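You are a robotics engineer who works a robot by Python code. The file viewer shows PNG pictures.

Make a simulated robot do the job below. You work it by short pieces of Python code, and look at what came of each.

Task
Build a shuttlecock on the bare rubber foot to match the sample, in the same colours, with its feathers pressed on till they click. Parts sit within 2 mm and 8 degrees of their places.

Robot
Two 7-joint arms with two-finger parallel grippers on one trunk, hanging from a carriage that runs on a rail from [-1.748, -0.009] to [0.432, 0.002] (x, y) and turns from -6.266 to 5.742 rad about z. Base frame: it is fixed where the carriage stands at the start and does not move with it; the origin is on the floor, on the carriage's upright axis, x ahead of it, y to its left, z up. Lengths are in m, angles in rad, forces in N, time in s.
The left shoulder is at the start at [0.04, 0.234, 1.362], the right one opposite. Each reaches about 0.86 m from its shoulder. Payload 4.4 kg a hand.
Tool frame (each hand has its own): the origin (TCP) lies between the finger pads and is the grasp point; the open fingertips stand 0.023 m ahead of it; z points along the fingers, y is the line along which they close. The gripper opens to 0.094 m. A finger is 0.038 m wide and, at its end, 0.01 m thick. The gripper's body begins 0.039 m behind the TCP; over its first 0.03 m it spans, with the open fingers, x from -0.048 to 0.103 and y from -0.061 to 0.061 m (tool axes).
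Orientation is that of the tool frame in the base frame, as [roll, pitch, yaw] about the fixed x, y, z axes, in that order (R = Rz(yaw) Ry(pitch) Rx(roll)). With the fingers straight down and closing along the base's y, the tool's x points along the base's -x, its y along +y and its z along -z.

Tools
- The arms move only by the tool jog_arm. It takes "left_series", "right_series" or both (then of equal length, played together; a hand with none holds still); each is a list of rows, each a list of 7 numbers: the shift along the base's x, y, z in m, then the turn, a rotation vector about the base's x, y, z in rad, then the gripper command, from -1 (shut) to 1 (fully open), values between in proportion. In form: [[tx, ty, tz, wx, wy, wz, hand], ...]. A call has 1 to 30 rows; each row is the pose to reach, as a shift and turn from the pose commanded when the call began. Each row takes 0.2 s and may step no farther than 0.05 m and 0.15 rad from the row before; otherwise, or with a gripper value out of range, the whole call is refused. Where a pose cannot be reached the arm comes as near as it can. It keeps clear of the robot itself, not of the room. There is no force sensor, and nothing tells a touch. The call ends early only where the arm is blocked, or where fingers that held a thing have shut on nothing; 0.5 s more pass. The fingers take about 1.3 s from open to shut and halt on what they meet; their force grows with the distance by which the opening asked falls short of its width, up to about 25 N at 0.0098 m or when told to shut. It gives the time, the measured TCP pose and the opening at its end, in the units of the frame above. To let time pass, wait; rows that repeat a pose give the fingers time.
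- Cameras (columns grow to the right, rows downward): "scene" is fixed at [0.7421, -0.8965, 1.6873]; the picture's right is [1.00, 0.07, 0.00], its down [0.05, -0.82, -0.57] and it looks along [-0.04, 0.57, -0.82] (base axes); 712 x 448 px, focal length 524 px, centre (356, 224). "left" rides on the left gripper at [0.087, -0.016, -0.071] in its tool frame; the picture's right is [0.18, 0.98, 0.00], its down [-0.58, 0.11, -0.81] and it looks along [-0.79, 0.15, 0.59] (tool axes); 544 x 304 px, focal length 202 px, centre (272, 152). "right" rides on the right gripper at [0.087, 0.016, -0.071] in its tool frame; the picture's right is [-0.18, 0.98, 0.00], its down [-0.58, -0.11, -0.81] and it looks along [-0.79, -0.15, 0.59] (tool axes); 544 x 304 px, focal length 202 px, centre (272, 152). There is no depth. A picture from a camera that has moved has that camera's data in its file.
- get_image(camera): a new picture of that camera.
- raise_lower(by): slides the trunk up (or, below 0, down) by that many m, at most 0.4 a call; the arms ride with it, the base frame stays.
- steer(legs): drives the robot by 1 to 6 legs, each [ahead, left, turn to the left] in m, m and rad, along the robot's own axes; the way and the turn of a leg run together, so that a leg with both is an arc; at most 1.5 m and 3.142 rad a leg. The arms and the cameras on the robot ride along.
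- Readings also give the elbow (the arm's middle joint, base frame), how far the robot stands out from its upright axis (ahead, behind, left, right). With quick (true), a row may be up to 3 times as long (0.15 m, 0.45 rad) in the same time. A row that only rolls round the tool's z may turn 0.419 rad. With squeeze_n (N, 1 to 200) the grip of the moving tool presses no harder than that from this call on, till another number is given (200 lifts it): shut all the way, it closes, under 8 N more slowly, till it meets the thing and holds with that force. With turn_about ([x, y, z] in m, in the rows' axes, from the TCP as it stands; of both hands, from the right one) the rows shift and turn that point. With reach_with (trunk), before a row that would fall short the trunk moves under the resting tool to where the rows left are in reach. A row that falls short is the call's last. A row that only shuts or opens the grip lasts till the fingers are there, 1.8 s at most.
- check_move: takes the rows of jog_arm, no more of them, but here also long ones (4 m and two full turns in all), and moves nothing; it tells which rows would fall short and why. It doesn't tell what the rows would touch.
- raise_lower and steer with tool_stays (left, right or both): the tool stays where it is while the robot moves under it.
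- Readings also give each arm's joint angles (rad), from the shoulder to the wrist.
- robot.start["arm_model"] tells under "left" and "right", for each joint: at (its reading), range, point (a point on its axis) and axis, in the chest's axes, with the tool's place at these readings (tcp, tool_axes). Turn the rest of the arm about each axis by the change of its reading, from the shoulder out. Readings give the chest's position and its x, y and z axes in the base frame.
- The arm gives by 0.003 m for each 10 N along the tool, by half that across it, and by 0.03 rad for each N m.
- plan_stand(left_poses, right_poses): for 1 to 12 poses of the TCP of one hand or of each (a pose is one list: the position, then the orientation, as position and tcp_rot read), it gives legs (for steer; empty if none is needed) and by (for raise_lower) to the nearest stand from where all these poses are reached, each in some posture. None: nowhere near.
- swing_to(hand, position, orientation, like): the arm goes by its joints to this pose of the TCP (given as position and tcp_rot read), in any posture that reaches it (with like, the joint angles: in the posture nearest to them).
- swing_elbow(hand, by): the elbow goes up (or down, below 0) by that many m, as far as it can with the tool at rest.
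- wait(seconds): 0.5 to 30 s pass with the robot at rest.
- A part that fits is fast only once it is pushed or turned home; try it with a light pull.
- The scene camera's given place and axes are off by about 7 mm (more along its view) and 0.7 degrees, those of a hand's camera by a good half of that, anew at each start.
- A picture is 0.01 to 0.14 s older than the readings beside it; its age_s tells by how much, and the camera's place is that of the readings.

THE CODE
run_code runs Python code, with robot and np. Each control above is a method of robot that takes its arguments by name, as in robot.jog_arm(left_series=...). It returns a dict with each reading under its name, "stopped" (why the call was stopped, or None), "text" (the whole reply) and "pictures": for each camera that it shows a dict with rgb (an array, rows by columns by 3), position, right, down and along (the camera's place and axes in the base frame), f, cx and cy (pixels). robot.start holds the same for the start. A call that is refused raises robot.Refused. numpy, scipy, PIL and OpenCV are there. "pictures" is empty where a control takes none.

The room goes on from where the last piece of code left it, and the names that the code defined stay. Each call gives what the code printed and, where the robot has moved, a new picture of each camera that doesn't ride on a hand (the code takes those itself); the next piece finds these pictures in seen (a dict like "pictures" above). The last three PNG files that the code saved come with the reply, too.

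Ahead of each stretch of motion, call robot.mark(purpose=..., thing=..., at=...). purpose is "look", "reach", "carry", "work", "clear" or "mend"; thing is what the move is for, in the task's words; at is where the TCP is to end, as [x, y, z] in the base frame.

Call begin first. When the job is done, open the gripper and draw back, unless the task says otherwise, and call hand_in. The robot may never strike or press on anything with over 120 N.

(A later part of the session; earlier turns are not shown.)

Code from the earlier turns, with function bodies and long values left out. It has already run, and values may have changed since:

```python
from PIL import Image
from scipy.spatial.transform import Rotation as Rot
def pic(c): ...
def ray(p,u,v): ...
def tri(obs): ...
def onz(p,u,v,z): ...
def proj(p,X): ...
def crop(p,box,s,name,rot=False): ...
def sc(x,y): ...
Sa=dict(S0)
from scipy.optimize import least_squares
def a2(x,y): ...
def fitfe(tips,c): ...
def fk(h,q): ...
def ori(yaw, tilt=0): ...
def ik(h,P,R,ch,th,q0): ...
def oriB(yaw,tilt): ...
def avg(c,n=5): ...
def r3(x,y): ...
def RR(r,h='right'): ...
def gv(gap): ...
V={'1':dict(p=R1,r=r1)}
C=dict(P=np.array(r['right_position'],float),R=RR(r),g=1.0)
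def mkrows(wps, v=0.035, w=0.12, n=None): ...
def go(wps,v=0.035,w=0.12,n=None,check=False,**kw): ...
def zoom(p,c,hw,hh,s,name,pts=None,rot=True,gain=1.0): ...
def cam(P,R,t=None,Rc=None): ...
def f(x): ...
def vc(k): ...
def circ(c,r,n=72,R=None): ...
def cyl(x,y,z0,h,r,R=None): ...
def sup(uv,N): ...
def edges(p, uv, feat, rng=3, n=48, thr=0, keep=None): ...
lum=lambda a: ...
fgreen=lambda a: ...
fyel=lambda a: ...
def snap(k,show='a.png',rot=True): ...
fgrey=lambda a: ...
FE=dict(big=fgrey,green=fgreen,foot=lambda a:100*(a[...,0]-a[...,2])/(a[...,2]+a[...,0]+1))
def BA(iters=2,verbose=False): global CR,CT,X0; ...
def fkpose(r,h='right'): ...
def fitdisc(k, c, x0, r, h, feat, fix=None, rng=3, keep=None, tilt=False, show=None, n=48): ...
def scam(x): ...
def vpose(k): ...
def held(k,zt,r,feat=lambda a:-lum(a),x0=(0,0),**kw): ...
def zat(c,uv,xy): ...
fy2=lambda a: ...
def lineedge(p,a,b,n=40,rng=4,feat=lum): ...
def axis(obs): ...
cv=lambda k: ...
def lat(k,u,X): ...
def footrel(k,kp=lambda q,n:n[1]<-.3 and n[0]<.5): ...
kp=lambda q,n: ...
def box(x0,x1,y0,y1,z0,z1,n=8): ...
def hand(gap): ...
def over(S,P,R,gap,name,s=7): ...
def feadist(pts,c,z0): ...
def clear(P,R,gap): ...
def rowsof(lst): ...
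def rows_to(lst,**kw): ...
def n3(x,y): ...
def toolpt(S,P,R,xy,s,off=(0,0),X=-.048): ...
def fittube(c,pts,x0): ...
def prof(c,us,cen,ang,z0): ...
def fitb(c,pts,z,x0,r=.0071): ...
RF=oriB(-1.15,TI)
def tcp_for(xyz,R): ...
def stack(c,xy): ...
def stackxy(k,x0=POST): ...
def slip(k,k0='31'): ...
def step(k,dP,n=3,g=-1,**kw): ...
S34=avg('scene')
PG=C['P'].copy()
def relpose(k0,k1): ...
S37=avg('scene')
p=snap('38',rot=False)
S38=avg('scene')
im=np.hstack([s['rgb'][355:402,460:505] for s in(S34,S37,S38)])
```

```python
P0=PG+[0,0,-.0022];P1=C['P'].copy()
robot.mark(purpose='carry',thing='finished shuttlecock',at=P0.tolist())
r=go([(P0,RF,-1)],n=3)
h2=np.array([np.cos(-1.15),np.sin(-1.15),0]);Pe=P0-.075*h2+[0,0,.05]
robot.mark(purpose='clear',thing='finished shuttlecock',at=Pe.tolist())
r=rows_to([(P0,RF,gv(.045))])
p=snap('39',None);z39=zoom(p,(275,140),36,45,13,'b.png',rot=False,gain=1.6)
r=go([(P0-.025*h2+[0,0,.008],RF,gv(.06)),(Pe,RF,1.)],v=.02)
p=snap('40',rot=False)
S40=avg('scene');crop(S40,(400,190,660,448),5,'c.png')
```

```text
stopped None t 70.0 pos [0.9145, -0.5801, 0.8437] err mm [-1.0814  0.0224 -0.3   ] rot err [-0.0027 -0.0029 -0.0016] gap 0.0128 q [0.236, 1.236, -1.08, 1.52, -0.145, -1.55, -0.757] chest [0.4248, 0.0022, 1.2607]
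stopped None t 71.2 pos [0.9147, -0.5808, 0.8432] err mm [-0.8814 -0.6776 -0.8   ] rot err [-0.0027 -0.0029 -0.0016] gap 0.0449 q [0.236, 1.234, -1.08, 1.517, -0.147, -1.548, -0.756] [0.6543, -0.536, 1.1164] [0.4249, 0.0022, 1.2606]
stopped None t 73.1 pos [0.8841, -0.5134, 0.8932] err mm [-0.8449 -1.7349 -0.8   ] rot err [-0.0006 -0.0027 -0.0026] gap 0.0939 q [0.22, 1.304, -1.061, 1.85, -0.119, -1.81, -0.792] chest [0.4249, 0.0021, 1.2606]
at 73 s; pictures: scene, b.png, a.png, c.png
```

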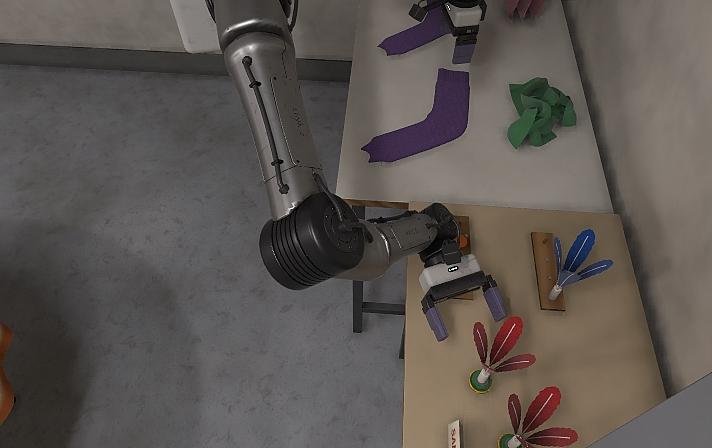

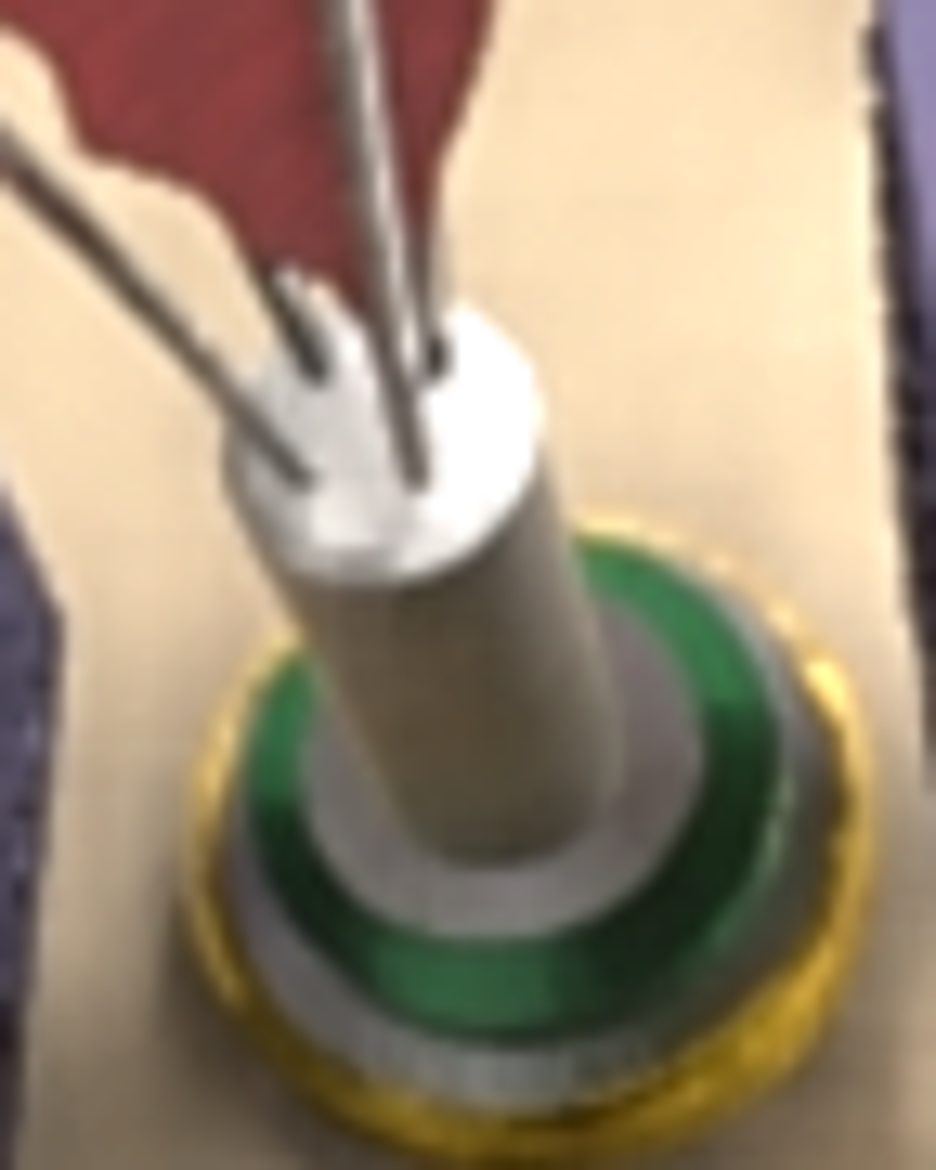

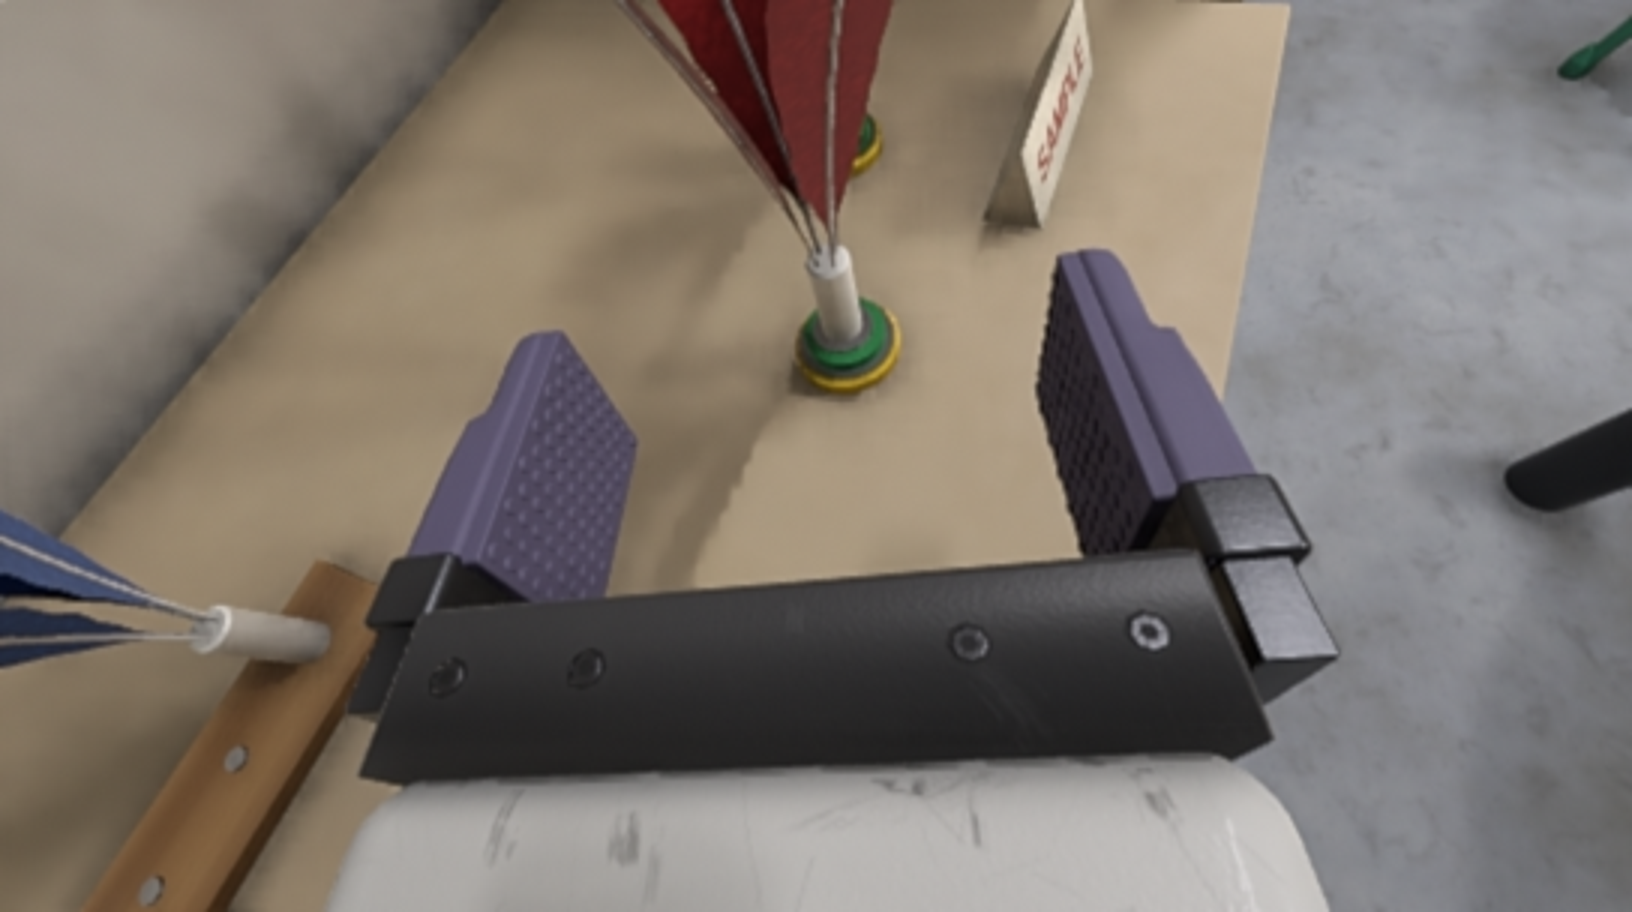

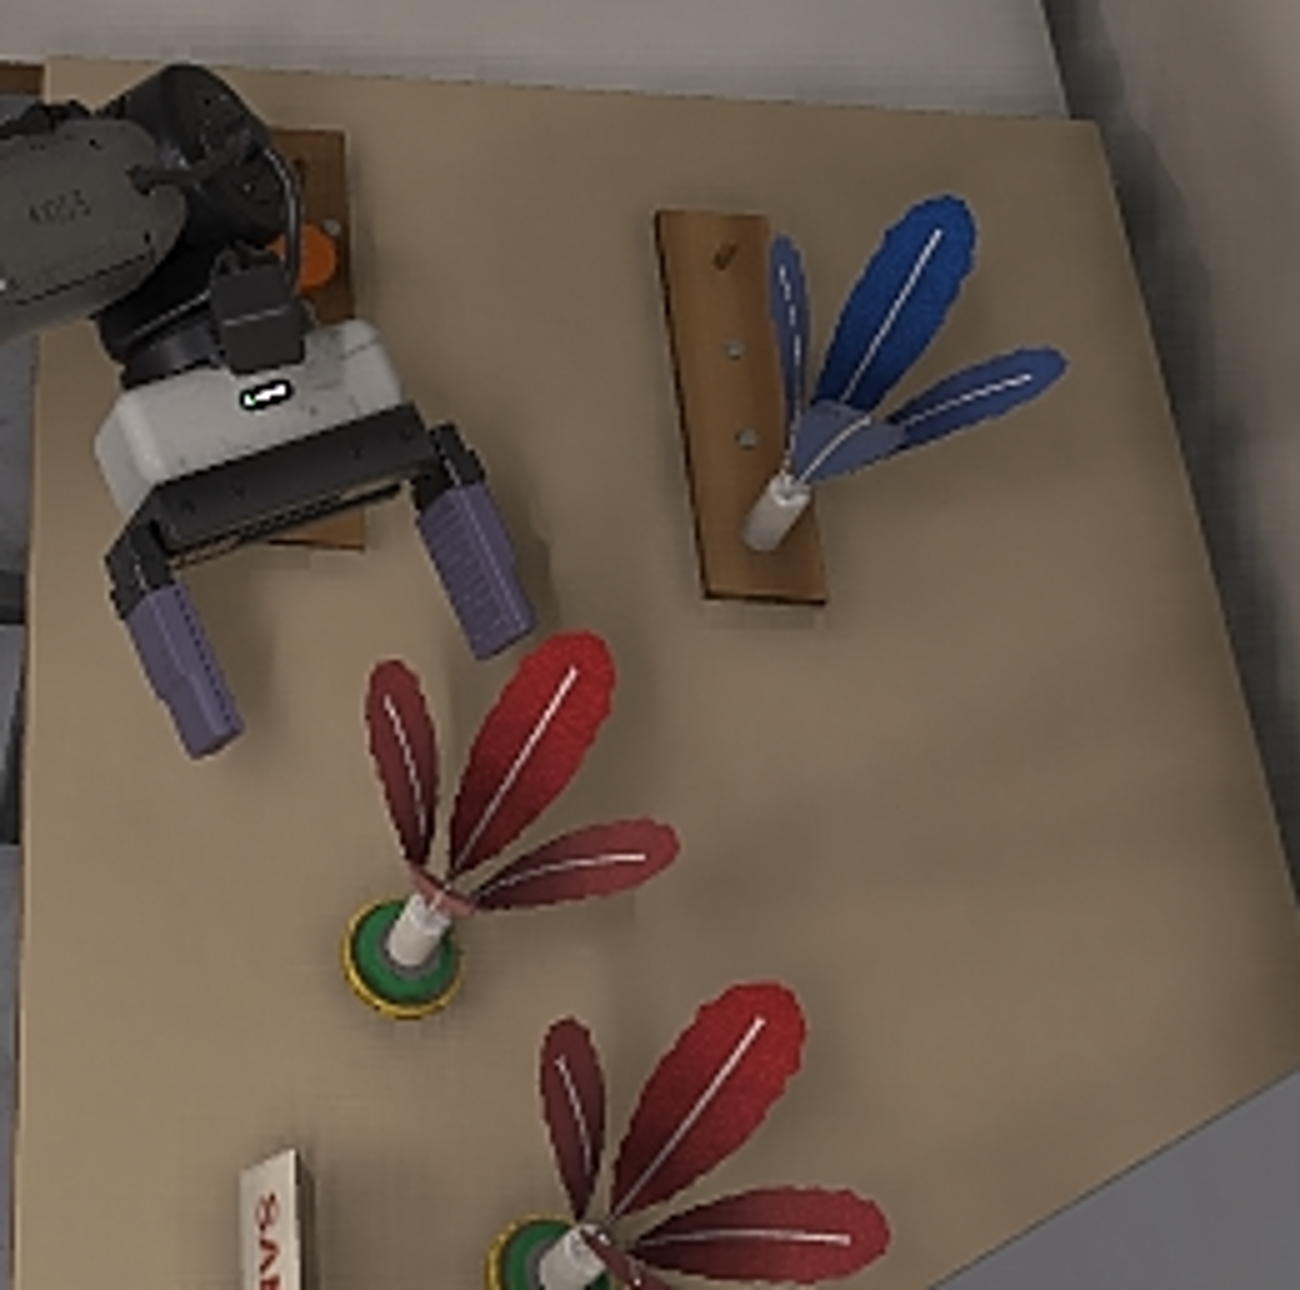

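```python
def model(c,xy):return proj(c,np.r_[circ([*xy,.813],.015,50),circ([*xy,.8145],.007,24),circ([*xy,.8477],.007,24)])
a=fitdisc('40',cv('40'),[.919,-.592,.813],.015,0,FE['gtop'],'zr',keep=lambda q,n:n[1]>-.6);print(a)
zoom(V['40']['p'],n3(843,315),25,32,16,'a.png',model(cv('40'),a[0][:2]),rot=False,gain=1.2)
b=fitdisc('3',vc('3'),[.961,-.692,.813],.015,0,lambda a:a[...,1]-.6*a[...,0],'zr',keep=lambda q,n:n[1]<.3);print(b)
zoom(V['3']['p'],r3(1275,425),30,32,16,'b.png',model(vc('3'),b[0][:2]),gain=1.3)
c=cv('39')
sw=fitdisc('39',c,[.919,-.592,.8145],.011,0,lambda a:a[...,0]-a[...,1],'z',keep=lambda q,n:n[1]>-.3);print(sw)
print(fitdisc('39',c,[.919,-.592,.813],.015,0,FE['gtop'],'z',keep=lambda q,n:n[1]>-.5),fitdisc('39',c,[.919,-.592,.8015],.0202,.004,FE['foot'],'z',keep=lambda q,n:n[1]>-.5))
print('tube top',zat(c,z39(375,431),sw[0][:2]))
print('sample moved?',np.abs(S40['fl'][385:448,497:580]-Sa['rgb'][385:448,497:580]).mean(),'blue',np.abs(S40['fl'][255:310,535:615]-Sa['rgb'][255:310,535:615]).mean())
```

```text
(array([ 0.9184, -0.5899,  0.813 ,  0.015 ,  0.    ,  0.    ]), 0.3, 32)
(array([ 0.9568, -0.688 ,  0.813 ,  0.015 ,  0.    ,  0.    ]), 1.06, 25)
(array([ 0.9187, -0.5906,  0.8145,  0.0112,  0.    ,  0.    ]), 0.23, 29)
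(array([ 0.9177, -0.5909,  0.813 ,  0.0155,  0.    ,  0.    ]), 0.81, 31) (array([ 0.9186, -0.5904,  0.8015,  0.0201,  0.    ,  0.    ]), 0.71, 32)
tube top [ 0.9186 -0.5908  0.8488]
sample moved? 1.254082998661312 blue 6.282575757575757
at 73 s; pictures: a.png, b.png
```

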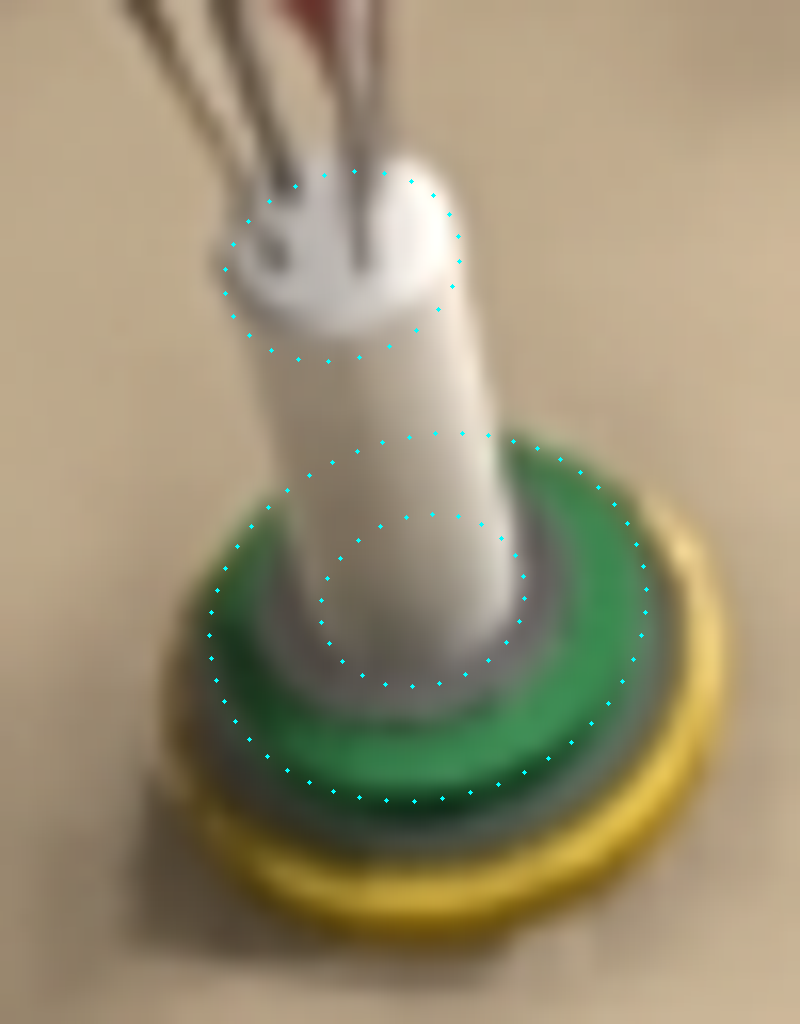

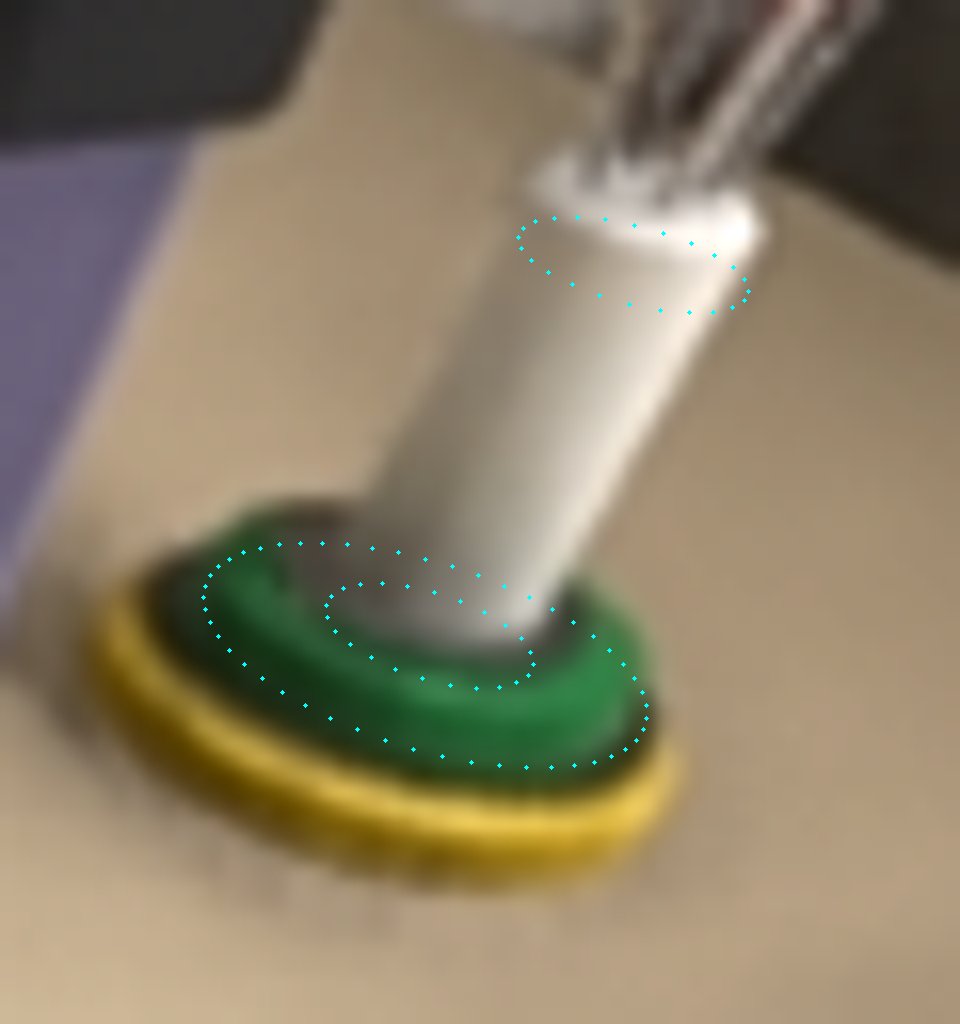

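Request:
hand_in()

```text
Handed in.
```

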